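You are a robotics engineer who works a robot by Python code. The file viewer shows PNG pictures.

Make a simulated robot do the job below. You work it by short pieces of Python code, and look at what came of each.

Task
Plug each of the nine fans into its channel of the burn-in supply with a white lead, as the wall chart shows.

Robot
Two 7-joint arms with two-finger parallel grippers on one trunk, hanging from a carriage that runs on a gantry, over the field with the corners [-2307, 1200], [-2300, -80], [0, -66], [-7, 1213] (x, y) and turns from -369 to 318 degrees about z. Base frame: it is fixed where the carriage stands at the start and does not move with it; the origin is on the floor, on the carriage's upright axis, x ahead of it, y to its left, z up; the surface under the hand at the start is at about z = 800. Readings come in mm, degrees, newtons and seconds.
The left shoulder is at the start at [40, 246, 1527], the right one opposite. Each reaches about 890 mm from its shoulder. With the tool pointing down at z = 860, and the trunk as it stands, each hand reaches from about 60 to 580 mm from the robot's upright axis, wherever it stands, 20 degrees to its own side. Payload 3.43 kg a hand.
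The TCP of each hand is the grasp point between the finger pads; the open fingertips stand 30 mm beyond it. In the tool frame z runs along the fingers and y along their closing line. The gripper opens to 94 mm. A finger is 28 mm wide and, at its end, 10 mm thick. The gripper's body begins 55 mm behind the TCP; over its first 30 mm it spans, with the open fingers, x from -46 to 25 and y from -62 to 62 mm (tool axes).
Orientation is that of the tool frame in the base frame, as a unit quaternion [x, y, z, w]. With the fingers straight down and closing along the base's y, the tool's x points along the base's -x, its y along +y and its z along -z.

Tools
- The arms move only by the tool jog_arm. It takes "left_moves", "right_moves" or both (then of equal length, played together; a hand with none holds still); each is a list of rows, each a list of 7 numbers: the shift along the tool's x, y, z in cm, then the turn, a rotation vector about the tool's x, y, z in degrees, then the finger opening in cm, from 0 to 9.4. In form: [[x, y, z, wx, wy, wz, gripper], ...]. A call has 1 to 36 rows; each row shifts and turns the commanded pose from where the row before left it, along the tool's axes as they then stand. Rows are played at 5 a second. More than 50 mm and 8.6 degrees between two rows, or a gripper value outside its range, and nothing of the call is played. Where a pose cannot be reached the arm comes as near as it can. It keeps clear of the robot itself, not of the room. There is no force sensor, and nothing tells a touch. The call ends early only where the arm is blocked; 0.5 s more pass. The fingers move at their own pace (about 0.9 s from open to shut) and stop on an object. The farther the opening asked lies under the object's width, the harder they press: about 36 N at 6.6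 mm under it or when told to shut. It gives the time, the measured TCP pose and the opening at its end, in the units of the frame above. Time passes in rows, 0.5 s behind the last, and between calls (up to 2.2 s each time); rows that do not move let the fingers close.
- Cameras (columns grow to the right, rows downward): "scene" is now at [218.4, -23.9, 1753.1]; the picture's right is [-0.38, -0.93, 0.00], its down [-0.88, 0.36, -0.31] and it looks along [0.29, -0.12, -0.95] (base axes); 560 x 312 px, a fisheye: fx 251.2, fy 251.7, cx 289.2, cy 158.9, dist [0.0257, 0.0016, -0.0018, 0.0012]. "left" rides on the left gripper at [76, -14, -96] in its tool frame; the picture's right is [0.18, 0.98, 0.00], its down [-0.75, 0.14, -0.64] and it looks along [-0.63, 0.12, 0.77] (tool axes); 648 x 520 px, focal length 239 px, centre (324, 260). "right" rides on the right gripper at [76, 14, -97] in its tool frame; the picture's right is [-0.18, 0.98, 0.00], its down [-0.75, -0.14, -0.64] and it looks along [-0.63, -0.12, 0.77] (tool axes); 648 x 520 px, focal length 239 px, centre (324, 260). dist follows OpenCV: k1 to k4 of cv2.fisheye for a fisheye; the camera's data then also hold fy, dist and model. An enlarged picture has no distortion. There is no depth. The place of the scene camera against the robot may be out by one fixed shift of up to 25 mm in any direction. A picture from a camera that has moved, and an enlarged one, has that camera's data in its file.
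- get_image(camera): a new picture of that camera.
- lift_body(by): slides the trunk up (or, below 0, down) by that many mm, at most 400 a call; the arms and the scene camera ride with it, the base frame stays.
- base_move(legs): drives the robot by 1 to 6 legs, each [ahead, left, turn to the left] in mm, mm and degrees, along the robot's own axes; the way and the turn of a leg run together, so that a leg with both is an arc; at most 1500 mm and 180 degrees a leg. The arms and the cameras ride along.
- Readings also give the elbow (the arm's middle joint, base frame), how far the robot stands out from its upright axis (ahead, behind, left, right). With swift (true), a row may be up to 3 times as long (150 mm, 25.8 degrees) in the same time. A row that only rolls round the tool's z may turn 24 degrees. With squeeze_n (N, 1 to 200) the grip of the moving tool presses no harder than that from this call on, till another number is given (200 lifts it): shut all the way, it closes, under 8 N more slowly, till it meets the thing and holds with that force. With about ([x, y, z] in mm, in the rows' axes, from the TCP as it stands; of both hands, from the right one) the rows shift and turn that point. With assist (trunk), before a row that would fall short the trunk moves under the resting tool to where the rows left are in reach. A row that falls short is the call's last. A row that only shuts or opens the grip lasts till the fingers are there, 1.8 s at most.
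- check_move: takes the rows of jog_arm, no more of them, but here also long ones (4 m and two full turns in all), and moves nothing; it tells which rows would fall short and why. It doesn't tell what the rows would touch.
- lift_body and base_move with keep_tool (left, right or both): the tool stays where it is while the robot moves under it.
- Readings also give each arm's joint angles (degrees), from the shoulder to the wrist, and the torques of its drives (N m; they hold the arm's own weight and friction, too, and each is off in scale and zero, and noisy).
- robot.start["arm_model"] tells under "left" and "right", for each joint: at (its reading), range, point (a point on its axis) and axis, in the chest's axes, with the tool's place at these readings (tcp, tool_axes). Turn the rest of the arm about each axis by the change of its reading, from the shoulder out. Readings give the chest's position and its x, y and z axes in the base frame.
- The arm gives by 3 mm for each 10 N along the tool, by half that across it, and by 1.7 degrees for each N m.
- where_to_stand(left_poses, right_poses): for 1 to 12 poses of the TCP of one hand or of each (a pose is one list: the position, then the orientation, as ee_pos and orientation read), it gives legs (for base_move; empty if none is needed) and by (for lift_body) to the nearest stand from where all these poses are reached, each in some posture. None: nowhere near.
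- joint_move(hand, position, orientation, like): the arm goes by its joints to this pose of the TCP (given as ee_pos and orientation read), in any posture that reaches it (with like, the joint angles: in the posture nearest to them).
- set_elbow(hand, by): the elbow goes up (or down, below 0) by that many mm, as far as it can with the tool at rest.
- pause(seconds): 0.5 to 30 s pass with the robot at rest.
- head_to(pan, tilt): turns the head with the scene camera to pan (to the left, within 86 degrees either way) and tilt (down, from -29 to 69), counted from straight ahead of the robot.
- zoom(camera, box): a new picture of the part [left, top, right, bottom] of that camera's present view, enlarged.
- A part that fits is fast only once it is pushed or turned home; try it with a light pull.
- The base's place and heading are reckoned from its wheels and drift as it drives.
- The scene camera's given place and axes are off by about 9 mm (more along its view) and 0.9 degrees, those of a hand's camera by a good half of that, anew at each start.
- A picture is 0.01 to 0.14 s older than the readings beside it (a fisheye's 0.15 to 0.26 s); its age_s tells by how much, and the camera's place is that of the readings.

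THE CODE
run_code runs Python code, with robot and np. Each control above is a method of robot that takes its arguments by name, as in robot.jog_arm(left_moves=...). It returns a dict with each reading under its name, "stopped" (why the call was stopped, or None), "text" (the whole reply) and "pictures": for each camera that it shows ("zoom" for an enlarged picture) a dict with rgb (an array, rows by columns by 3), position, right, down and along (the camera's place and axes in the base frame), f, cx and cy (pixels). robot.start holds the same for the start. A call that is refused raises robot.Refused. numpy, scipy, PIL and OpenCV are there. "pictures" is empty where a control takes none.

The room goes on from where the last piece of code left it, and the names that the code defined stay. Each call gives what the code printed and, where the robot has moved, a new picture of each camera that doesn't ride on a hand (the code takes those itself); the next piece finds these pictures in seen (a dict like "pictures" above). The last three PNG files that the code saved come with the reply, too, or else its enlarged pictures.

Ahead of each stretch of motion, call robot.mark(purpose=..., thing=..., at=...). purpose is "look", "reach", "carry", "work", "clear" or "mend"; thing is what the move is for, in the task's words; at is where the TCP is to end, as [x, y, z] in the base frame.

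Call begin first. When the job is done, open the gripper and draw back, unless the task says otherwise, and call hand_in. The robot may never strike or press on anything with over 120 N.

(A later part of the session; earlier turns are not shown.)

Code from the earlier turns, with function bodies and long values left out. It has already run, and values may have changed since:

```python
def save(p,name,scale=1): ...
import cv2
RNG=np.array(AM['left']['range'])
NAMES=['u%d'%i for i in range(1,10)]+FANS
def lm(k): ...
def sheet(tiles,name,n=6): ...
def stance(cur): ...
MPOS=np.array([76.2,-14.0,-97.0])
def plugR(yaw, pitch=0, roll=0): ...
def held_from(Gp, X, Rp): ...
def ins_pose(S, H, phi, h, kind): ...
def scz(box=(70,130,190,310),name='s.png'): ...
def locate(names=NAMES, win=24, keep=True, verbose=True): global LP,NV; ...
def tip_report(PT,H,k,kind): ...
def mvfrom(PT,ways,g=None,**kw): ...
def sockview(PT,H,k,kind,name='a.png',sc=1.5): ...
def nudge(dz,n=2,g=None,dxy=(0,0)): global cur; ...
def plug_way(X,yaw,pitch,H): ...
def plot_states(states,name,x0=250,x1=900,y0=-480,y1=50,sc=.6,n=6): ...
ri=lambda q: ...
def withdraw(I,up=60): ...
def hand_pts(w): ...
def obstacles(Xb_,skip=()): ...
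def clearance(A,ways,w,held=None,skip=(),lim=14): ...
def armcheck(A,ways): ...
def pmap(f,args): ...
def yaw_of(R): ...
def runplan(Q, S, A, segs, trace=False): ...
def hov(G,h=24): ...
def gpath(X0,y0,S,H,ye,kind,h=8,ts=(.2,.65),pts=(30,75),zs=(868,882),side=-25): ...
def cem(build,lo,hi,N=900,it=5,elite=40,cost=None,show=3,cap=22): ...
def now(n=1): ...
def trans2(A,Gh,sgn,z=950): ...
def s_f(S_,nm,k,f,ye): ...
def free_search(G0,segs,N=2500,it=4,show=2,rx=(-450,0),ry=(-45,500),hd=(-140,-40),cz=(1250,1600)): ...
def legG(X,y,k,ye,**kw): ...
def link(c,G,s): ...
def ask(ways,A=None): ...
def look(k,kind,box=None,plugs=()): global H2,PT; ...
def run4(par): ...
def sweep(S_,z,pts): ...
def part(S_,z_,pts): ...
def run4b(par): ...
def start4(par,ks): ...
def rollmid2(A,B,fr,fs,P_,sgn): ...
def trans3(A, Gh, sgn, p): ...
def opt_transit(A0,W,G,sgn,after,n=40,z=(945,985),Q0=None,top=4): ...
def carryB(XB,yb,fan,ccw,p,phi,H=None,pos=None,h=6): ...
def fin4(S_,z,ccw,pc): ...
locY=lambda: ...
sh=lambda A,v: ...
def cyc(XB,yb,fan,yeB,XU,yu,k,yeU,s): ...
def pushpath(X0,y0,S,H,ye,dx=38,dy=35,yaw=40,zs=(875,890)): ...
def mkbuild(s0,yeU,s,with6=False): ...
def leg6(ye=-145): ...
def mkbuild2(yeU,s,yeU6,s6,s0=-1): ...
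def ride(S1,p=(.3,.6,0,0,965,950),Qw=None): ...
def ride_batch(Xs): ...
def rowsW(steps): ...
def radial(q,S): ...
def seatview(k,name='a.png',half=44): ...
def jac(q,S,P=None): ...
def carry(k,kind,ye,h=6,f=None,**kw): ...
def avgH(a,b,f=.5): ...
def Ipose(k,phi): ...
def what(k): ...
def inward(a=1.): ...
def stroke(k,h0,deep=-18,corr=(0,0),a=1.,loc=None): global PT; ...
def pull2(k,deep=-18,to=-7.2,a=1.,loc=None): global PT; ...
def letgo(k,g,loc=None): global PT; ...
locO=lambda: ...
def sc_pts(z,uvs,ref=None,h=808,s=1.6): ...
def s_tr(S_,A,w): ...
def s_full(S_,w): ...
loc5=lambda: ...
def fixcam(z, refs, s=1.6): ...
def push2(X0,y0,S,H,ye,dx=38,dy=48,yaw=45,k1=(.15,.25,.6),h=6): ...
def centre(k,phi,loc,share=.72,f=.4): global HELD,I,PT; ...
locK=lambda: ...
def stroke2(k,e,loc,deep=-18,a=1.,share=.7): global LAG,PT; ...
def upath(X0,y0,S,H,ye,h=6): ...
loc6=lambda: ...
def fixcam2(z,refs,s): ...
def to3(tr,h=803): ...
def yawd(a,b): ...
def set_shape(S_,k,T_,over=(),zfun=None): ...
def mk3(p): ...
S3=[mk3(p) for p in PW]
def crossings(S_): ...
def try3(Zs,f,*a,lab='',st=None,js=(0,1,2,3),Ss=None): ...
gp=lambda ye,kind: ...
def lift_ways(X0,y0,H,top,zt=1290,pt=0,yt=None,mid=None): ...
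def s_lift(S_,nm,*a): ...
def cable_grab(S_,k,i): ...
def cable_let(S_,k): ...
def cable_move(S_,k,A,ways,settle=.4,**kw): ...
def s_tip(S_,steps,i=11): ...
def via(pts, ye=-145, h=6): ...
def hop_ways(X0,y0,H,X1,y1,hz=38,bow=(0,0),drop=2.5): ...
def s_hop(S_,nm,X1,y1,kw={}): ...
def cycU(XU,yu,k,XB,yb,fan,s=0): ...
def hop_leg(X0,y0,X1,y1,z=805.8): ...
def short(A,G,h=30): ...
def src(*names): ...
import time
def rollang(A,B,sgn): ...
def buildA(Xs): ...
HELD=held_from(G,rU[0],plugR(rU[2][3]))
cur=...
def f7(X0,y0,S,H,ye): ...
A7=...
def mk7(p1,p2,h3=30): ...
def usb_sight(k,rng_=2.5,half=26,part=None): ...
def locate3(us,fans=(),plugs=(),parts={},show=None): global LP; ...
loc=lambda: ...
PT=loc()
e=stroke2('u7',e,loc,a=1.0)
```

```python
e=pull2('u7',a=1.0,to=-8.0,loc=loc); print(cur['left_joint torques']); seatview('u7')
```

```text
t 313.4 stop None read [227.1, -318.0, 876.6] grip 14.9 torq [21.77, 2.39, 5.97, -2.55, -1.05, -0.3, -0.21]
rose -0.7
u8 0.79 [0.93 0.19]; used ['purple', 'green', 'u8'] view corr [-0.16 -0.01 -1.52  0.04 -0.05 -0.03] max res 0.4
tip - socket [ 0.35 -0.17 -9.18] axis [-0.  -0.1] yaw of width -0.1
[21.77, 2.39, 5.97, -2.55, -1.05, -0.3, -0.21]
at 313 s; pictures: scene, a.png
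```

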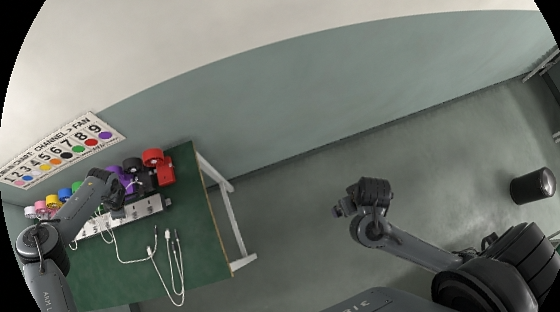

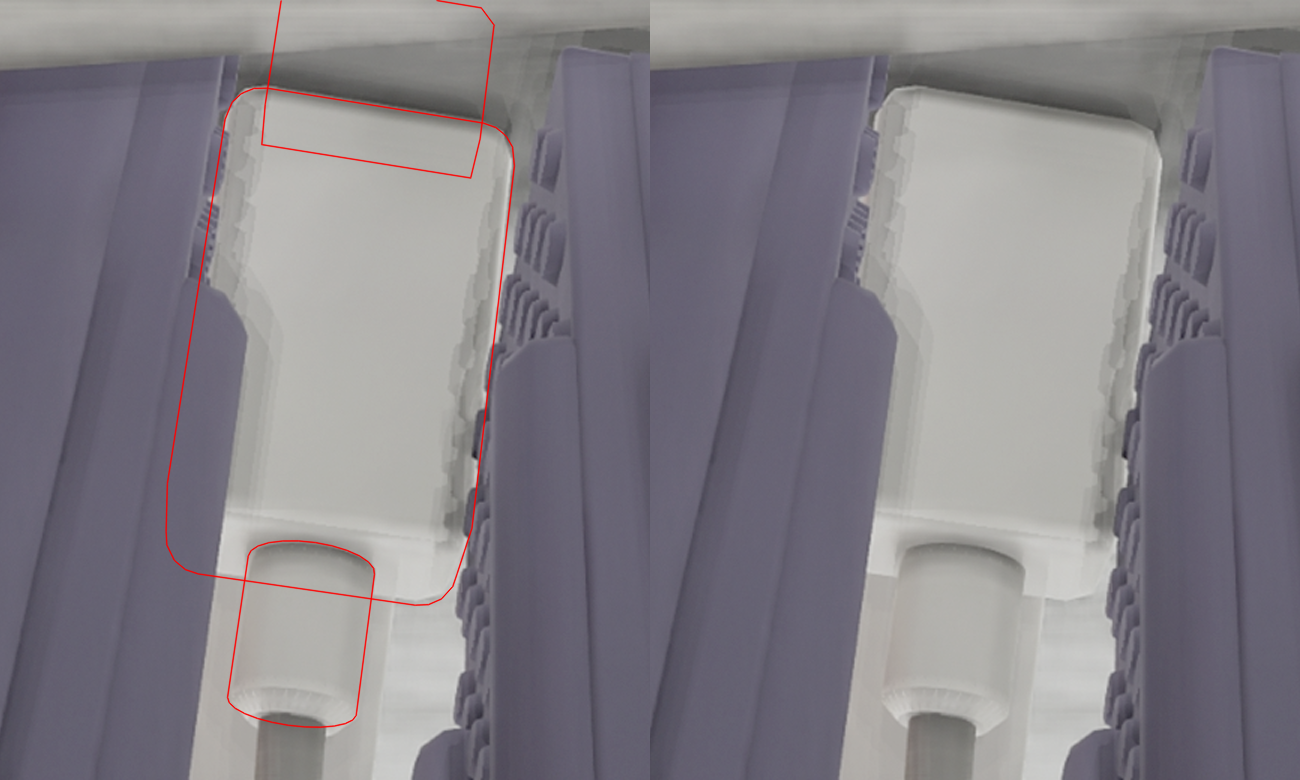

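```python
letgo('u7',2.4,loc=loc)
z=scz((100,185,200,305))
GB,cB=legG((124,-230),-21,'green',-145)
S_,Q_,m_=free_search(GB,[('p',cB)],N=2500,it=4,show=5,rx=(-600,0),ry=(-45,500),hd=(-140,-40))
```

```text
t 314.2 grip 23.9 None
sprang 2.4
u8 0.65 [-0.07  0.98]; used ['purple', 'u8'] view corr [-0.94  0.01 -0.23  0.    0.01  0.02] max res 0.0
   [21] [-144, 391, -128, 1250] [148, 83, 125, 109, 57, -25, -90] []
   [20] [-108, 352, -129, 1264] [148, 89, 125, 114, 61, -28, -101] []
   [20] [-149, 367, -130, 1269] [148, 87, 120, 108, 63, -24, -94] []
   [20] [-130, 390, -132, 1252] [141, 83, 126, 110, 63, -28, -90] []
   [20] [-136, 399, -133, 1250] [149, 83, 117, 108, 63, -27, -88] []
at 314 s; pictures: scene, a.png, l0.png, s.png
```

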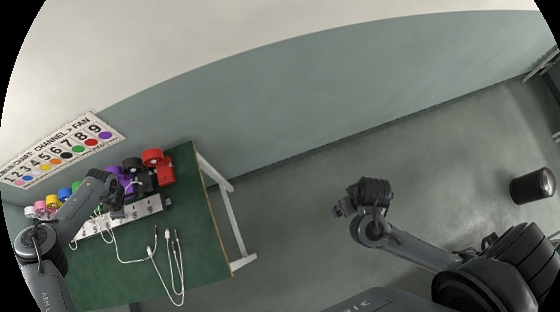

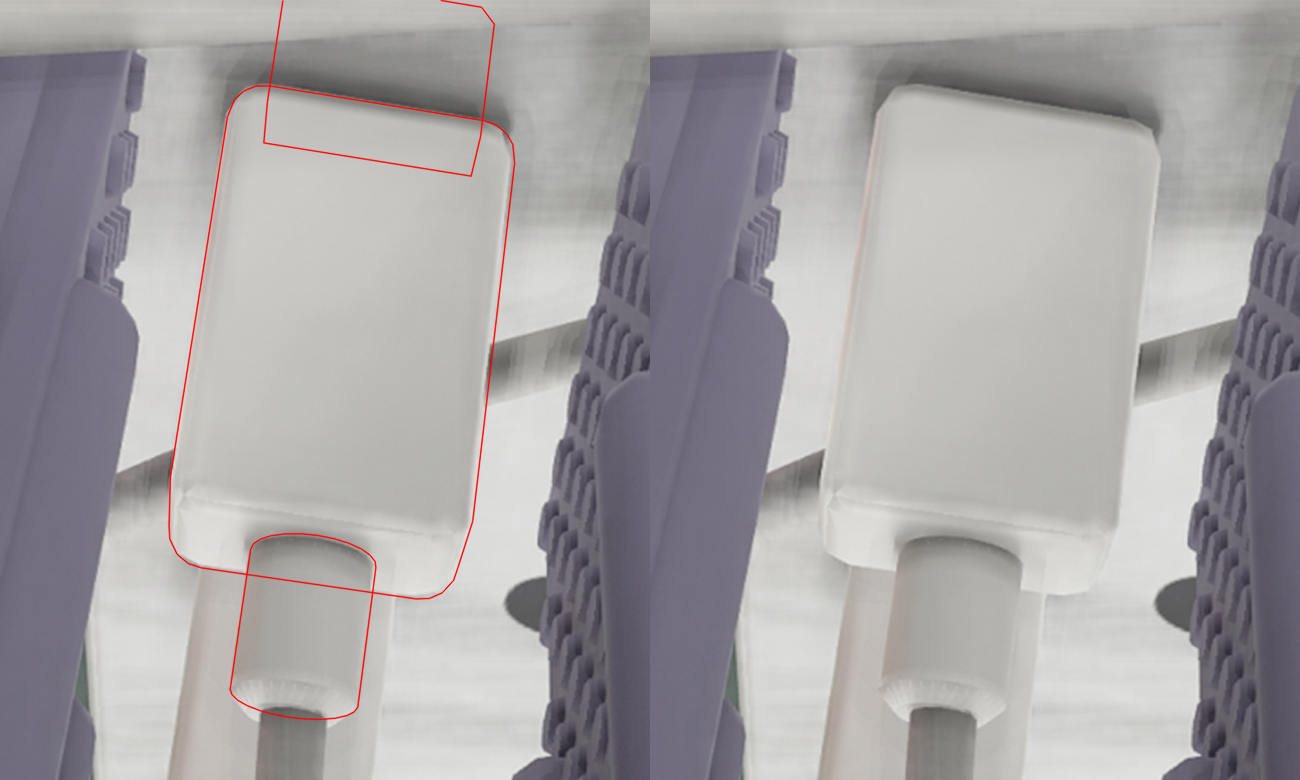

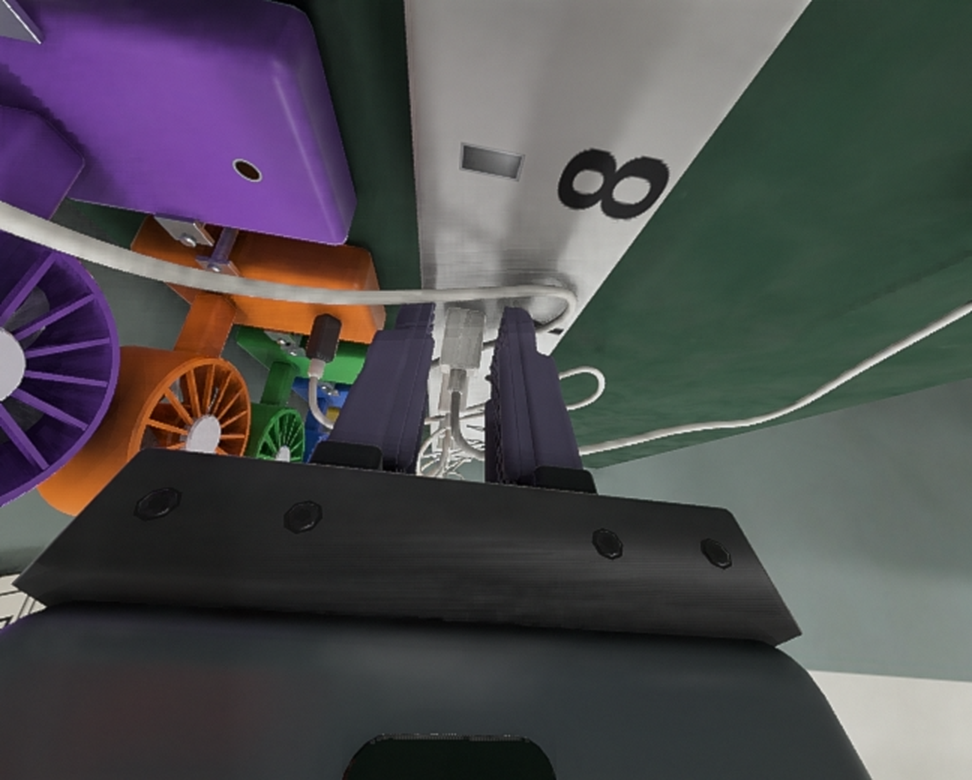

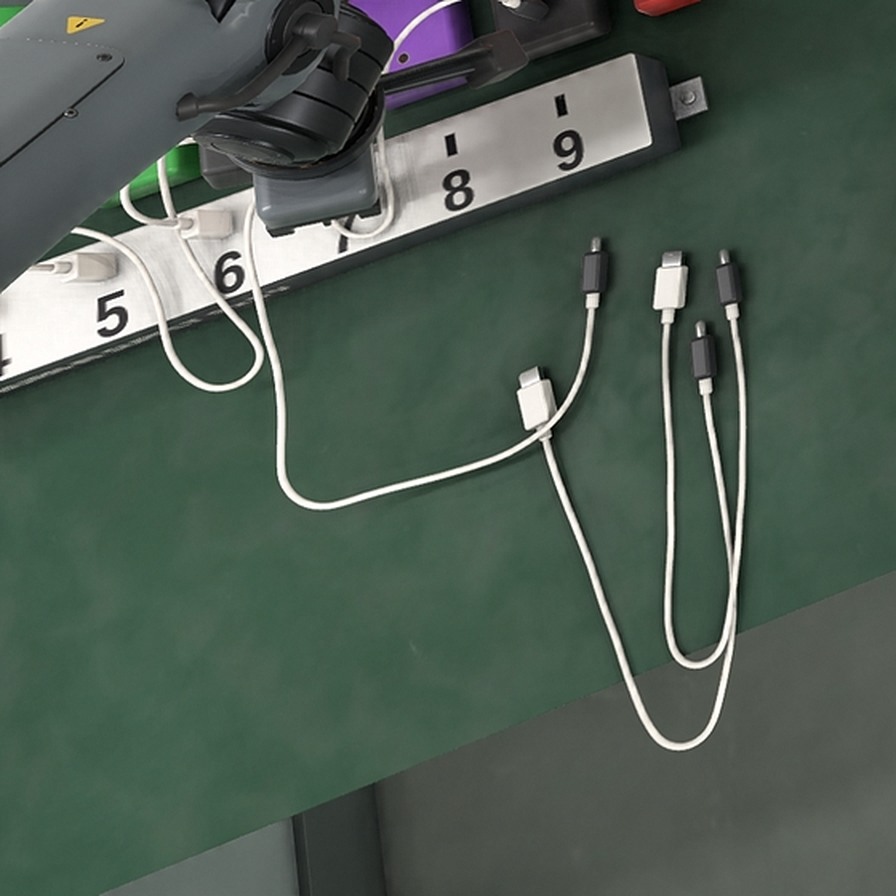

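```python
W=(PT[0]-PT[1][:,2]*50+[0,0,45],PT[1])
t0=time.time()
for ye in (-145,215):
    GB,cB=legG((124,-230),-21,'green',ye)
    for sg in (1,-1):
        a1,b1=trans2(W,hov(GB),sg,z=955)
        def bld(Xs):
            Q,S=now(len(Xs))
            m,Q,tr=runplan(Q,S,PT,[('p',[W]+a1),('b',Xs[:,:4]),('e',Xs[:,4]),('p',b1+[GB]),('p',cB)],True)
            return np.minimum(m,Q[:,3]-25),Q,tr
        print(ye,sg,rollang(W,GB,0)); cem(bld,[-600,-45,-140,1300,-200],[0,450,-50,1600,120],N=400,it=4,show=2)
print(time.time()-t0)
```

```text
-145 1 (np.float64(-87.39152556109893), np.float64(71.1957383576732))
[-227, 99, -140, 1568, -6] [-189, -142, 99, -2, -4] end [129, 131, -148, 41, 20, -6, -173]
[-246, 21, -133, 1538, -175] [-189, -124, -1, -2, -2] end [114, 122, -148, 63, 33, -22, -173]
-145 -1 (np.float64(-87.39152556109893), np.float64(71.1957383576732))
[0, 162, -53, 1355, -82] [19, 23, 99, 31, -1] end [80, -20, -148, 43, -28, 0, -173]
[-107, 218, -69, 1300, -11] [19, 23, 99, 31, -1] end [90, 5, -148, 53, -23, 1, -173]
215 1 (np.float64(-87.39152556109893), np.float64(71.1957383576732))
[-297, 59, -116, 1395, -7] [-189, -114, -1, -2, -2] end [139, 148, -127, 72, -32, -25, 61]
[-255, 79, -120, 1423, 4] [-189, -148, 99, -2, -2] end [137, 148, -133, 74, -26, -25, 65]
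215 -1 (np.float64(-87.39152556109893), np.float64(71.1957383576732))
[-132, 284, -107, 1412, -16] [19, 22, 99, 31, 30] end [25, 57, -48, 53, -26, -28, 111]
[-36, 303, -108, 1467, -69] [19, 22, 99, 41, 30] end [22, 11, 32, 46, 16, -37, 5]
28.896905422210693
at 314 s; pictures: none, as the robot has not moved
```

```python
st={}
def fB(ye,**kw):
    return lambda X0,y0,S,H: gpath(X0,-21,S,H,ye,'b',**{'zs':(875,890),**kw})
G1=try3(A7,s_f,'b8','green',fB(-145),-145,lab='cw',st=st)
G2=try3(A7,s_f,'b8','green',fB(215),215,lab='ccw',st=st)
plot_states({k:list(v.values()) if isinstance(v,dict) else v for k,v in st.items()},'a.png',x0=-20,x1=520,y0=-460,y1=60,sc=.8,n=4)
```

```text
cw 0 34.0 ['u7 [167, -161, 805] y-7 p0 r0', 'b7 [70, -155, 806] y-11 p0 r0', 'u9 [79, -203, 805] y-10 p0 r0', 'b9 [45, -191, 806] y-13 p0 r0'] ['7.14<9.12']
cw 1 31.9 ['u7 [167, -161, 805] y-7 p0 r0', 'b7 [69, -155, 806] y-12 p0 r0', 'u9 [79, -203, 805] y-10 p0 r0', 'b9 [45, -191, 806] y-14 p0 r0'] ['7.14<9.12']
cw 2 32.3 ['u7 [167, -161, 805] y-7 p0 r0', 'b7 [69, -155, 806] y-13 p0 r0', 'u9 [79, -203, 805] y-10 p0 r0', 'b9 [45, -191, 806] y-13 p0 r0'] ['7.14<9.11']
cw 3 37.5 ['u7 [167, -161, 805] y-6 p0 r0', 'b7 [70, -155, 806] y-11 p0 r0', 'u9 [79, -203, 805] y-10 p0 r0', 'b9 [45, -191, 806] y-13 p0 r0'] ['7.14<9.12']
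ccw 0 76.7 ['u7 [167, -161, 805] y-6 p0 r0', 'b7 [70, -155, 806] y-11 p0 r0', 'u9 [79, -203, 805] y-10 p0 r0', 'b9 [45, -191, 806] y-13 p0 r0'] ['7.14<9.12']
ccw 1 63.0 ['u7 [167, -161, 805] y-7 p0 r0', 'b7 [69, -155, 806] y-12 p0 r0', 'u9 [79, -203, 805] y-10 p0 r0', 'b9 [45, -191, 806] y-14 p0 r0'] ['7.14<9.12']
ccw 2 84.9 ['u7 [167, -161, 805] y-6 p0 r0', 'b7 [69, -155, 806] y-13 p0 r0', 'u9 [79, -203, 805] y-10 p0 r0', 'b9 [45, -191, 806] y-13 p0 r0'] ['7.14<9.11']
ccw 3 64.5 ['u7 [167, -161, 805] y-5 p0 r0', 'b7 [70, -155, 806] y-11 p0 r0', 'u9 [79, -203, 805] y-10 p0 r0', 'b9 [45, -191, 806] y-13 p0 r0'] ['7.14<9.12']
at 314 s; pictures: a.png
```

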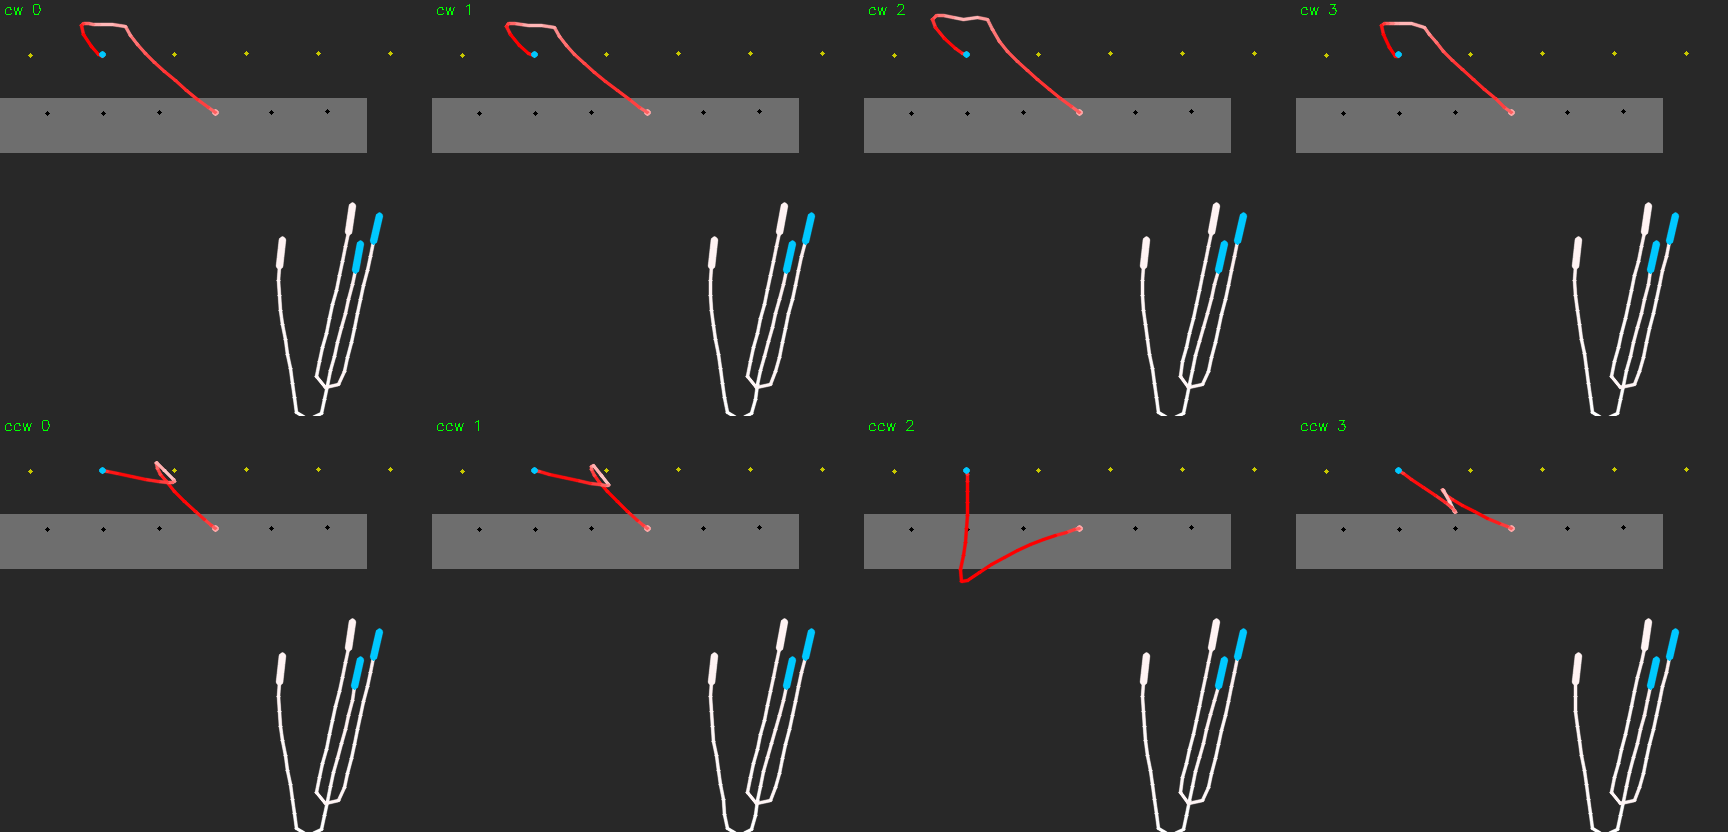

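```python
Hb=held_from(GB,np.array([124,-230,805.7]),plugR(-21))
for ph in (10,20,30,40,50,60,70,80,90,100):
    A=ins_pose(lm('green'),Hb,ph,30,'b'); B=ins_pose(lm('green'),Hb,ph,-9.4,'b')
    cam=B[0]+B[1]@MPOS
    print(ph,ri(cam),{k:v[0] for k,v in clearance(A,[B],11,lim=30).items()})
print({k:ri(lm(k)) for k in NAMES})
import dis
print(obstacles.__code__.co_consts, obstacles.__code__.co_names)
```

```text
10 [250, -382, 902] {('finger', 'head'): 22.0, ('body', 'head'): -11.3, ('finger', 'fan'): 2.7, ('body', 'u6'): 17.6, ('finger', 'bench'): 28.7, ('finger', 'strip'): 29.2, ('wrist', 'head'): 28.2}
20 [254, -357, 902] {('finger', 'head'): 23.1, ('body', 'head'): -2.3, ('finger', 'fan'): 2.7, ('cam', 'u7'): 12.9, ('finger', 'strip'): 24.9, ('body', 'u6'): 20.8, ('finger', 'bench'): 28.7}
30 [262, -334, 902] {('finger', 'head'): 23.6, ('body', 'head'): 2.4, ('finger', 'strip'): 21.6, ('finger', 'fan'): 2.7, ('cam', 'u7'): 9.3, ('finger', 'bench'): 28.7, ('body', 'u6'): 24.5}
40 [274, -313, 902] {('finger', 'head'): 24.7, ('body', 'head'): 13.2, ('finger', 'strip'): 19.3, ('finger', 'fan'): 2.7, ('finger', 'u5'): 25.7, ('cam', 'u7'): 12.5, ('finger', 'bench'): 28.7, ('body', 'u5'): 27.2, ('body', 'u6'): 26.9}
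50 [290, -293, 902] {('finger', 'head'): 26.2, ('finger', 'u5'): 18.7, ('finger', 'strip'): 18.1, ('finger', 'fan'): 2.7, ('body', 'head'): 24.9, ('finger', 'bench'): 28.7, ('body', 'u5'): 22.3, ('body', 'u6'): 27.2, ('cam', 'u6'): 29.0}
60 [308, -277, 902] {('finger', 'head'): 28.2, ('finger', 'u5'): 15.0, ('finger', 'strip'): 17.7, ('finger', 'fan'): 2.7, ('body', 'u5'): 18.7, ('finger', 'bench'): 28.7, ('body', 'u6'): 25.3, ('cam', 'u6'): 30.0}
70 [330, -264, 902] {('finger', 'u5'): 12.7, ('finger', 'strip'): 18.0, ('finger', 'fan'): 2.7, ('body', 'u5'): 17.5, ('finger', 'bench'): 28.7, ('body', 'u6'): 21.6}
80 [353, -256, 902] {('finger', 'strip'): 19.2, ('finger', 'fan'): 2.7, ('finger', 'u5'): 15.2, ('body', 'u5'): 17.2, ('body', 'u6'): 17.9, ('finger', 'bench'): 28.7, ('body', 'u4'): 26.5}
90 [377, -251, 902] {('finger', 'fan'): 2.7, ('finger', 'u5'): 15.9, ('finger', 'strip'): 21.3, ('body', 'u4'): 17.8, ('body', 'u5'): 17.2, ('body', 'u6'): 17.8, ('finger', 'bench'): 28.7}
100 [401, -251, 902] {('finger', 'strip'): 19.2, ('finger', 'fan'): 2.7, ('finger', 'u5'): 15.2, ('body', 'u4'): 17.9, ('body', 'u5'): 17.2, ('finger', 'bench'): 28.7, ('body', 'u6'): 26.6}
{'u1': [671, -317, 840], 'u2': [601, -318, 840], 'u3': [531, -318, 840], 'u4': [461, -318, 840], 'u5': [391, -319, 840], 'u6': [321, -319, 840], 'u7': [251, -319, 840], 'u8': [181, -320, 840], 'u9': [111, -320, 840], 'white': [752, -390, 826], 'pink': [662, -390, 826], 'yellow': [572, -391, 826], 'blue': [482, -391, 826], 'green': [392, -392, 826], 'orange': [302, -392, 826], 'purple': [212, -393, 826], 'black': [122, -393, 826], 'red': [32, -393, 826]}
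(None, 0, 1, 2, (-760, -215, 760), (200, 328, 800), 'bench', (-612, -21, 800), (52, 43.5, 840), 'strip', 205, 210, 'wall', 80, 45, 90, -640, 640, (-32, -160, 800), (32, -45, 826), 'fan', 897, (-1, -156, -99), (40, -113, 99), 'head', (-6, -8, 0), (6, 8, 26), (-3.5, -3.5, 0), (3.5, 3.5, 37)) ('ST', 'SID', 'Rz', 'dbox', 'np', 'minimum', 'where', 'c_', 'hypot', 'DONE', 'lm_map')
at 314 s; pictures: none, as the robot has not moved
```

```python
def mkB(pts,ye,y00=None):
    def f(X0,y0,S,H,ye_=None):
        y0=y0 if y00 is None else y00; X0=np.asarray(X0,float); E=np.r_[S[:2],S[2]+9.36+6]
        return [plug_way(X0+[0,0,24],y0+2,4,H)]+[plug_way(p[:3],p[3],p[4],H) for p in pts]+[plug_way(E+[0,2,34],ye-1,90,H),plug_way(E,ye,90,H)]
    return f
RF=[(165,-238,888,15,35),(255,-255,950,95,75),(350,-335,968,180,88),(388,-385,935,214,90)]
RB=[(145,-275,905,12,42),(235,-345,965,95,82),(335,-378,970,180,90),(386,-388,935,214,90)]
st={}
G1=try3(A7,s_f,'b8','green',mkB(RF,220,-21),220,lab='front',st=st)
G2=try3(A7,s_f,'b8','green',mkB(RB,220,-21),220,lab='behind',st=st)
plot_states({k:list(v.values()) if isinstance(v,dict) else v for k,v in st.items()},'a.png',x0=20,x1=520,y0=-480,y1=-100,sc=.9,n=4)
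XB=np.array([124,-230,805.7])
for nm,R_ in (('front',RF),('behind',RB)):
    cB=mkB(R_,220)(XB,-21,lm('green'),Hb)+[plug_way(lm('green')+[0,0,-3],220,90,Hb)]
    print(nm,clearance(GB,cB[:-1],11,held=Hb))
    a1,b1=trans2(W,hov(GB),-1,z=955)
    def bld(Xs):
        Q,S=now(len(Xs))
        m,Q,tr=runplan(Q,S,PT,[('p',[W]+a1),('b',Xs[:,:4]),('e',Xs[:,4]),('p',b1+[GB]),('p',cB)],True)
        return np.minimum(m,Q[:,3]-25),Q,tr
    cem(bld,[-400,-45,-130,1350,-120],[0,400,-60,1560,80],N=400,it=4,show=3,cost=lambda X:np.hypot(X[:,0]+305,X[:,1]-160)/60+abs(X[:,2]+88)/15+abs(X[:,3]-1440)/60+abs(X[:,4])/60)
```

```text
front 0 99 ['u7 [167, -161, 805] y-6 p0 r0', 'b7 [70, -155, 806] y-11 p0 r0', 'u9 [79, -203, 805] y-10 p0 r0', 'b9 [45, -191, 806] y-13 p0 r0'] ['7.14<9.12']
front 1 99 ['u7 [167, -161, 805] y-6 p0 r0', 'b7 [69, -155, 806] y-12 p0 r0', 'u9 [79, -203, 805] y-10 p0 r0', 'b9 [45, -191, 806] y-14 p0 r0'] ['7.14<9.12']
front 2 99 ['u7 [167, -161, 805] y-6 p0 r0', 'b7 [69, -155, 806] y-13 p0 r0', 'u9 [79, -203, 805] y-10 p0 r0', 'b9 [45, -191, 806] y-13 p0 r0'] ['7.14<9.11']
front 3 91.8 ['u7 [167, -161, 805] y-5 p0 r0', 'b7 [70, -155, 806] y-11 p0 r0', 'u9 [79, -203, 805] y-10 p0 r0', 'b9 [45, -191, 806] y-13 p0 r0'] ['7.14<9.12']
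behind 0 99 ['u7 [167, -161, 805] y-6 p0 r0', 'b7 [70, -155, 806] y-11 p0 r0', 'u9 [79, -203, 805] y-10 p0 r0', 'b9 [45, -191, 806] y-13 p0 r0'] ['7.14<9.12']
behind 1 99 ['u7 [167, -161, 805] y-6 p0 r0', 'b7 [69, -155, 806] y-12 p0 r0', 'u9 [79, -203, 805] y-10 p0 r0', 'b9 [45, -191, 806] y-14 p0 r0'] ['7.14<9.12']
behind 2 99 ['u7 [167, -161, 805] y-6 p0 r0', 'b7 [69, -155, 806] y-13 p0 r0', 'u9 [79, -203, 805] y-10 p0 r0', 'b9 [45, -191, 806] y-13 p0 r0'] ['7.14<9.11']
behind 3 99 ['u7 [167, -161, 805] y-5 p0 r0', 'b7 [70, -155, 806] y-11 p0 r0', 'u9 [79, -203, 805] y-10 p0 r0', 'b9 [45, -191, 806] y-13 p0 r0'] ['7.14<9.12']
front {('finger', 'bench'): (12.1, 0.0), ('plug', 'bench'): (10.6, 0.0), ('plug', 'fan'): (6.4, 0.99)}
[-232, 158, -88, 1424, -11] [19, 22, 99, 29, 20] end [44, 51, -79, 50, -23, -22, 115]
[-229, 133, -84, 1446, -4] [19, 22, 99, 22, 23] end [44, 46, -78, 47, -21, -21, 112]
[-231, 129, -84, 1436, 1] [19, 22, 99, 19, 20] end [47, 49, -86, 52, -21, -21, 119]
behind {('finger', 'bench'): (11.9, 0.0), ('plug', 'bench'): (10.4, 0.0), ('plug', 'fan'): (6.4, 0.99)}
[-243, 111, -90, 1439, -6] [19, 18, 99, 24, 20] end [37, 59, -79, 59, -18, -22, 119]
[-196, 132, -91, 1437, -5] [19, 20, 99, 21, 20] end [39, 57, -80, 63, -20, -28, 122]
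[-194, 169, -96, 1428, -5] [19, 21, 99, 22, 21] end [41, 61, -83, 62, -21, -25, 128]
at 314 s; pictures: a.png
```

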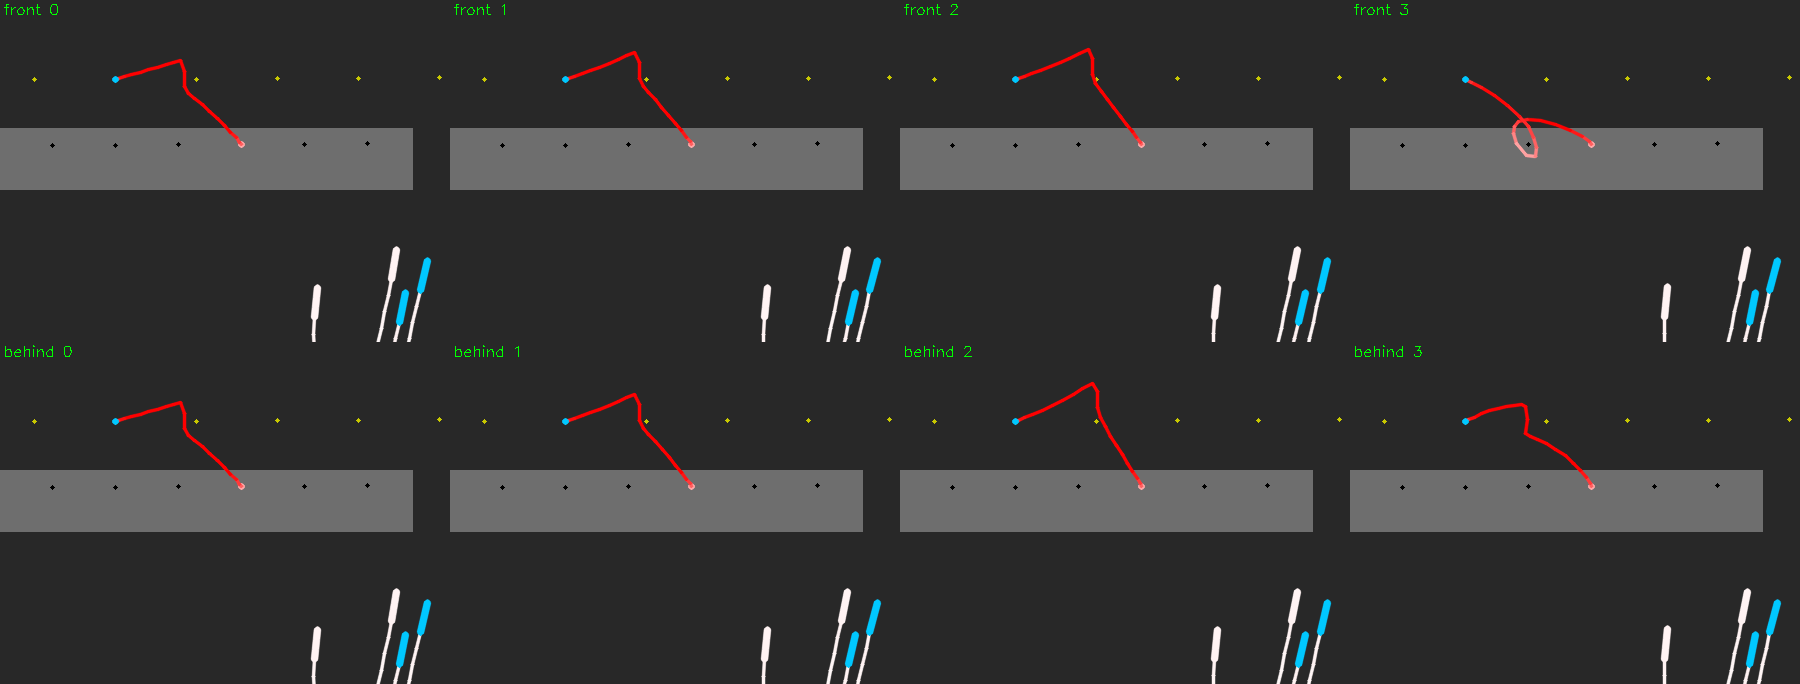

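```python
def s_snap(S_,nm,k,f,ye,psi=None):
    S_.take(nm); X0,R0=S_.plug(nm); Hh=S_.H; ws=f(X0,yaw_of(R0),lm(k),Hh); kk=int(nm[1:]); out=[]
    S_.move(ws,settle=.3); out.append((S_.state(kk)[0].copy(),S_.A))
    S_.move([plug_way(lm(k)+[0,0,.5],ye,90,Hh)],dmax=8,settle=.1); S_.let(fix=True); A=S_.A; S_.move([(A[0]-A[1][:,2]*50+[0,0,10],A[1]),(A[0]-A[1][:,2]*60+[0,0,110],A[1])],settle=.5); out.append((S_.state(kk)[0].copy(),S_.A))
    return out
def views3(items,name,c=(320,-330,900),sc=1.0,half=170):
    tl=[]; HP=hand_pts(11); hp=np.vstack(list(HP.values()))
    for ax in ((0,1),(0,2),(1,2)):
        for lab,(pts,A) in items:
            n=int(2*half*sc); im=np.full((n,n,3),30,np.uint8)
            px=lambda p:(int((half-(p[ax[0]]-c[ax[0]]))*sc),int((half+((p[ax[1]]-c[ax[1]]) if ax[1]==1 else -(p[ax[1]]-c[ax[1]])))*sc))
            for p in A[0]+hp[::3]@A[1].T: cv2.circle(im,px(p),0,(120,120,200),-1)
            for kk in NAMES: cv2.circle(im,px(lm(kk)),2,(0,200,200) if kk[0]=='u' else (200,200,0),-1)
            for i in range(len(pts)-1): cv2.line(im,px(pts[i]),px(pts[i+1]),(255,255,255),2,cv2.LINE_AA)
            cv2.putText(im,lab,(3,14),0,.5,(0,255,0),1); tl.append(im)
    sheet(tl,name,len(items))
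def one(j,R_):
    S_=S3[j]; S_.restore(A7[j]); return s_snap(S_,'b8','green',mkB(R_,220,-21),220)
rf=pmap(one,[(j,RF) for j in (0,2,3)]); rb=pmap(one,[(j,RB) for j in (0,2,3)])
views3([('front%d'%j,r[0]) for j,r in enumerate(rf)]+[('behind%d'%j,r[0]) for j,r in enumerate(rb)],'a.png',sc=.9)
views3([('front%d'%j,r[1]) for j,r in enumerate(rf)]+[('behind%d'%j,r[1]) for j,r in enumerate(rb)],'b.png',sc=.9,c=(320,-330,950))
```

```text
at 314 s; pictures: a.png, b.png
```

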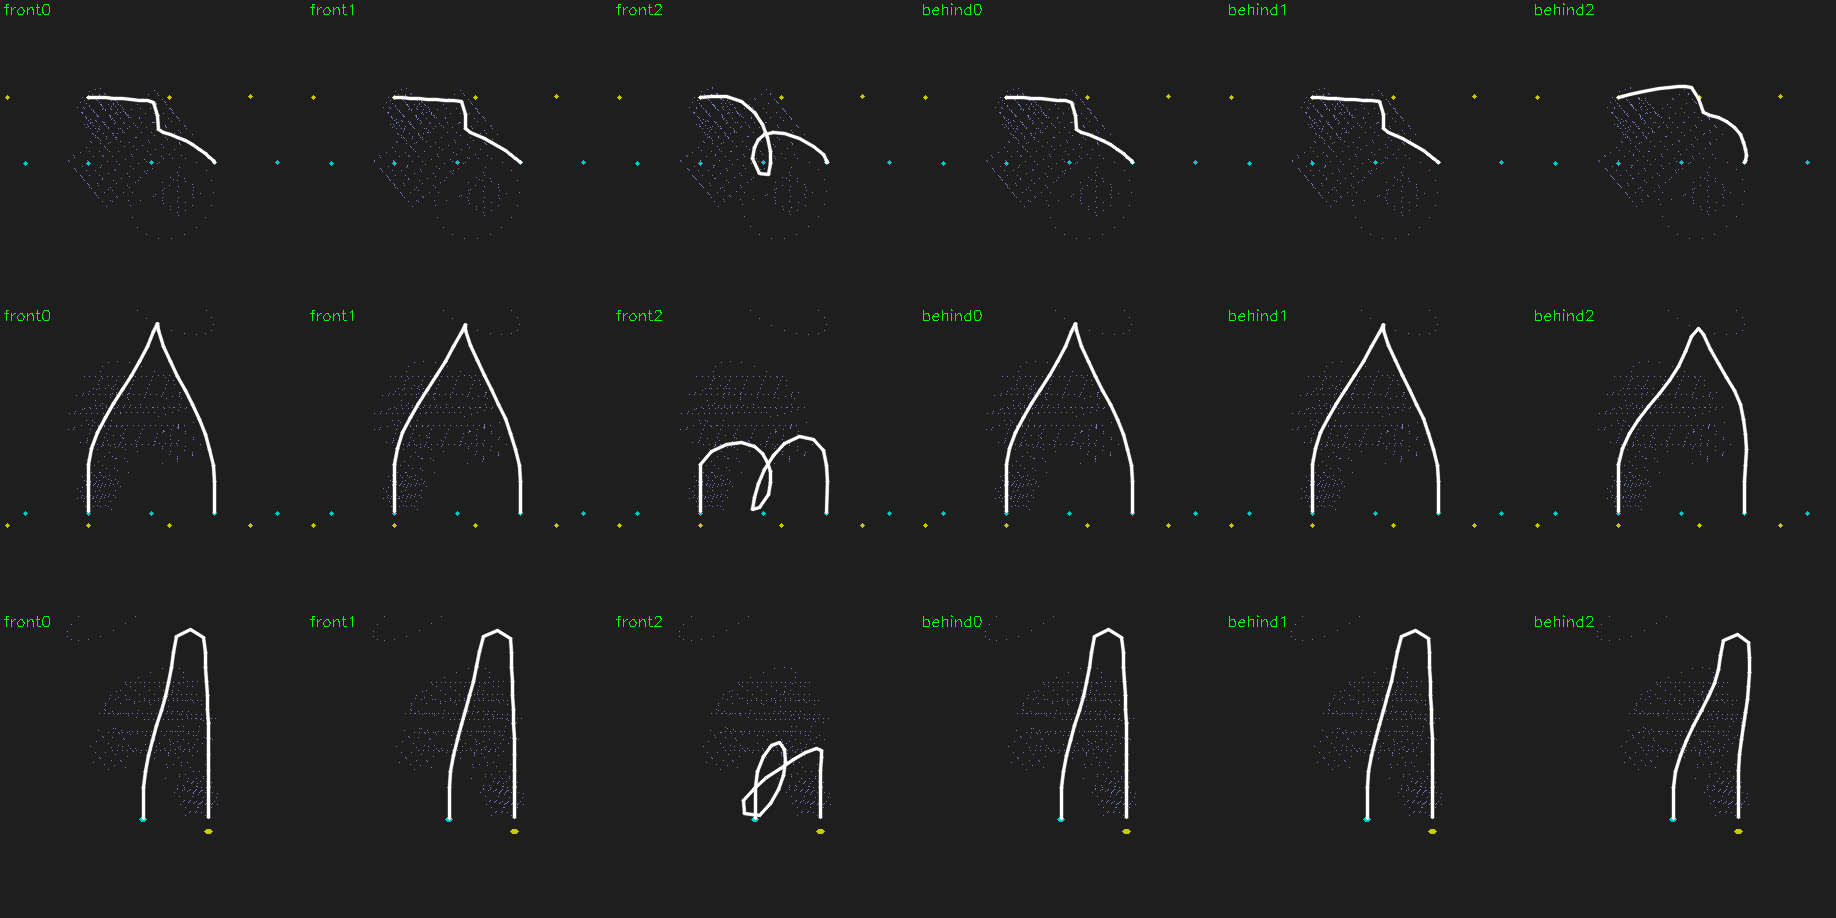

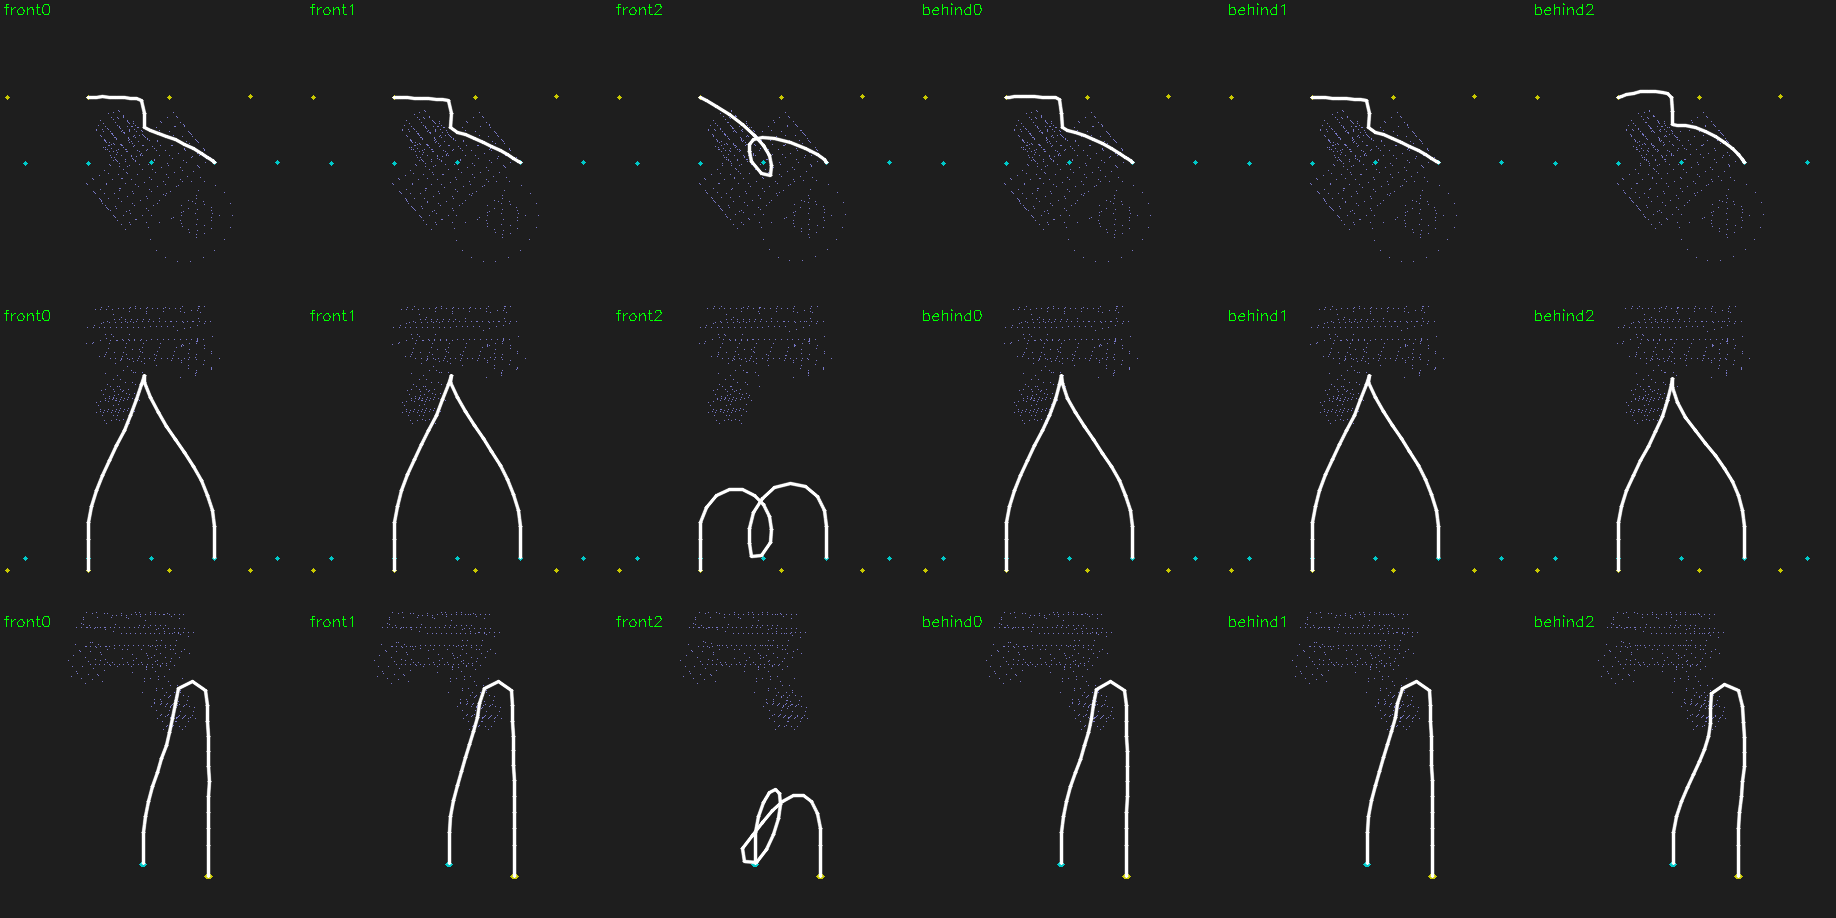

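```python
print(RNG)
RF=[(165,-238,888,15,35),(255,-262,952,95,75),(350,-338,968,180,88),(388,-385,935,214,90)]
cB=mkB(RF,220)(XB,-21,lm('green'),Hb)+[plug_way(lm('green')+[0,0,-3],220,90,Hb)]
GU,cU=legG((80,-204),-12,'u8',-90)
a1,b1=trans2(W,hov(GB),-1,z=955)
def lk(c,G,s,z=1000,up=120): W_=withdraw(c[-1],up); a,b=trans2(W_,hov(G),s,z=z); return [W_]+a+b+[G]
print(rollang(cB[-1],GU,0))
for sg in (1,-1):
    L_=lk(cB,GU,sg)
    def bld(Xs):
        Q,S=now(len(Xs))
        m,Q,tr=runplan(Q,S,PT,[('p',[W]+a1),('b',Xs[:,:4]),('e',Xs[:,4]),('p',b1+[GB]),('p',cB),('p',L_),('p',cU)],True)
        return np.minimum(np.minimum(m,Q[:,3]-25),tr[4][1][:,3]-25),Q,tr
    x_,q_=cem(bld,[-400,-45,-130,1350,-120],[0,400,-60,1560,80],N=400,it=4,show=3,cost=lambda X:np.hypot(X[:,0]+305,X[:,1]-160)/100+abs(X[:,2]+88)/25+abs(X[:,3]-1440)/60+abs(X[:,4])/60)
    print([ri(q) for q in q_])
```

```text
[[ -66.  170.]
 [ -23.  147.]
 [-147.  147.]
 [   2.  144.]
 [ -84.   84.]
 [-115.  115.]
 [-172.  172.]]
(np.float64(-141.156348125704), np.float64(42.43951664381))
[-251, 114, -92, 1487, -9] [19, 16, 99, 25, 24, 19, 16] end [64, 29, -128, 63, -60, -24, -130]
[-290, 80, -83, 1461, -4] [19, 18, 99, 21, 23, 24, 15] end [69, 26, -132, 68, -60, -25, -134]
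[-288, 159, -89, 1412, -1] [19, 22, 99, 16, 17, 22, 13] end [76, 29, -133, 66, -62, -17, -134]
[[70, 77, -125, 104, -1, -26, -133], [59, 74, -131, 107, 17, -35, -136], [46, 76, -114, 107, 15, -35, -140], [17, 51, -113, 64, 58, -2, -101], [35, 52, -82, 45, -13, -15, 120], [15, 48, -115, 71, 64, -16, -106], [64, 29, -128, 63, -60, -24, -130]]
[-74, 139, -87, 1527, -11] [19, 21, 99, 24, 12, 11, 11] end [28, 8, -54, 46, -16, -80, 146]
[-90, 113, -86, 1519, -21] [19, 20, 99, 30, 12, 12, 10] end [25, 13, -53, 55, -22, -83, 151]
[-98, 121, -87, 1545, -19] [19, 20, 99, 31, 13, 10, 10] end [26, 10, -55, 46, -13, -78, 144]
[[70, 77, -125, 104, -1, -26, -133], [54, 44, -122, 101, 7, -55, -124], [49, 46, -116, 101, 8, -55, -130], [24, 30, -120, 60, 53, -16, -107], [17, 24, -31, 49, 1, -38, 67], [-24, -10, 9, 69, -20, 8, 156], [28, 8, -54, 46, -16, -80, 146]]
at 314 s; pictures: none, as the robot has not moved
```

```python
L_=lk(cB,GU,1)
def bld(Xs):
    Q,S=now(len(Xs))
    m,Q,tr=runplan(Q,S,PT,[('p',[W]+a1),('b',Xs[:,:4]),('p',b1+[GB]),('p',cB),('p',L_),('p',cU)],True)
    return np.minimum(np.minimum(m,Q[:,3]-25),tr[3][1][:,3]-27),Q,tr
z0=stance(cur)[3]
x_,q_=cem(bld,[-400,-45,-130,z0-.1],[0,400,-60,z0+.1],N=400,it=5,show=3); print([ri(q) for q in q_])
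x2_,q_=cem(bld,[-400,-45,-130,1400],[0,400,-60,1560],N=400,it=5,show=3); print([ri(q) for q in q_])
```

```text
[-349, 0, -74, 1440] [19, 18, 15, 15, 26, 15] end [72, 33, -130, 78, -59, -33, -141]
[-335, 15, -75, 1440] [19, 19, 15, 17, 25, 15] end [73, 30, -132, 77, -59, -31, -138]
[-342, -8, -73, 1440] [19, 18, 15, 16, 25, 15] end [73, 31, -131, 79, -59, -33, -139]
[[70, 77, -125, 104, -1, -26, -133], [68, 81, -128, 109, 5, -20, -149], [32, 59, -126, 68, 54, 14, -104], [47, 49, -89, 43, -16, -7, 108], [24, 60, -120, 80, 57, 2, -112], [72, 33, -130, 78, -59, -33, -141]]
[-351, -41, -69, 1448] [19, 18, 15, 16, 28, 15] end [71, 31, -130, 80, -58, -36, -142]
[-344, -29, -71, 1446] [19, 18, 15, 16, 27, 15] end [72, 31, -131, 79, -58, -35, -140]
[-345, -31, -70, 1446] [19, 18, 15, 16, 27, 15] end [71, 30, -131, 79, -58, -35, -141]
[[70, 77, -125, 104, -1, -26, -133], [68, 79, -129, 109, 6, -19, -153], [31, 57, -124, 66, 52, 18, -107], [45, 47, -86, 44, -16, -8, 102], [22, 59, -117, 78, 54, 7, -114], [71, 31, -130, 80, -58, -36, -142]]
at 314 s; pictures: none, as the robot has not moved
```

```python
C_=np.array([[x,y,h,z0] for x,y,h in ((-305,160,-88),(-270,160,-88),(-245,160,-88),(-290,110,-88),(-300,90,-88),(-280,110,-85),(-260,130,-88),(-305,100,-82),(-270,140,-88))])
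m,Q,tr=bld(C_)
for i in range(len(C_)): print(ri(C_[i]),[int(t[0][i]) for t in tr],ri(tr[2][1][i]),ri(tr[3][1][i]),ri(Q[i]))
```

```text
[-305, 160, -88, 1440] [19, 22, 19, -29, -676, -676] [34, 57, -124, 68, 52, 1, -97] [50, 28, -86, 1, -21, 9, 107] [171, 148, 148, 57, -85, -103, -162]
[-270, 160, -88, 1440] [19, 22, 19, 20, 27, 12] [35, 56, -125, 73, 52, -3, -101] [46, 45, -84, 34, -21, -11, 114] [72, 23, -134, 58, -61, -15, -134]
[-245, 160, -88, 1440] [19, 22, 19, 21, 25, 10] [36, 55, -125, 76, 52, -6, -103] [46, 47, -84, 42, -21, -16, 117] [73, 20, -136, 59, -62, -13, -130]
[-290, 110, -88, 1440] [19, 19, 14, 15, 17, 7] [32, 58, -129, 73, 59, -2, -100] [49, 55, -100, 47, -15, -11, 127] [75, 29, -140, 72, -58, -19, -128]
[-300, 90, -88, 1440] [19, 18, 12, 13, 13, 3] [31, 58, -130, 72, 62, -2, -100] [51, 57, -106, 50, -13, -10, 130] [77, 30, -143, 76, -56, -20, -125]
[-280, 110, -85, 1440] [19, 20, 16, 18, 22, 10] [34, 57, -127, 75, 55, -1, -103] [47, 51, -91, 46, -18, -13, 120] [74, 25, -136, 68, -60, -19, -130]
[-260, 130, -88, 1440] [19, 20, 16, 18, 20, 8] [34, 56, -127, 76, 56, -5, -103] [48, 53, -94, 49, -18, -15, 124] [75, 24, -139, 68, -60, -16, -126]
[-305, 100, -82, 1440] [19, 20, 18, 19, 28, 14] [35, 57, -125, 72, 52, 4, -103] [46, 46, -85, 37, -20, -9, 111] [72, 26, -132, 66, -60, -22, -136]
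[-270, 140, -88, 1440] [19, 21, 17, 19, 23, 10] [34, 57, -126, 74, 54, -3, -101] [47, 50, -90, 43, -19, -12, 121] [74, 24, -137, 64, -60, -16, -130]
at 314 s; pictures: none, as the robot has not moved
```

```python
W0=(PT[0]-PT[1][:,2]*30+[0,0,8],PT[1])
W=(PT[0]-PT[1][:,2]*50+[0,0,45],PT[1]); a1,b1=trans2(W,hov(GB),-1,z=960)
ws=[W0,W]+a1
print([ri(w[0]) for w in ws+b1],clearance(PT,ws+b1,24),armcheck(PT,ws),ask(ws)[:100])
robot.mark(purpose='clear',thing='draw back from the plug in channel 7',at=W[0].round(1).tolist())
mvfrom(PT,[W0,W],dmax=26)
PT=locate(['u8','u9','purple'],keep=False); save(LP,'l0.png',1.5); z=scz((100,185,200,305))
```

```text
[[212, -318, 912], [201, -318, 966], [182, -281, 960], [163, -245, 950], [143, -209, 892], [137, -197, 854]] {('finger', 'strip'): (13.5, 0.0), ('finger', 'u7'): (3.6, 0.0)} margin 18 step 5 end [70, 78, -125, 105, -1, -27, -134] every row is in reach
t 315.7 stop None read [201.2, -317.2, 965.1] grip 23.9 q [83, 42, -127, 74, -65, -22, -145] chest 1440.8
seen ['purple'] view corr [ 0.22  0.29  0.35  0.02 -0.01 -0.  ] max res 0.0
at 316 s; pictures: scene, l0.png, s.png
```

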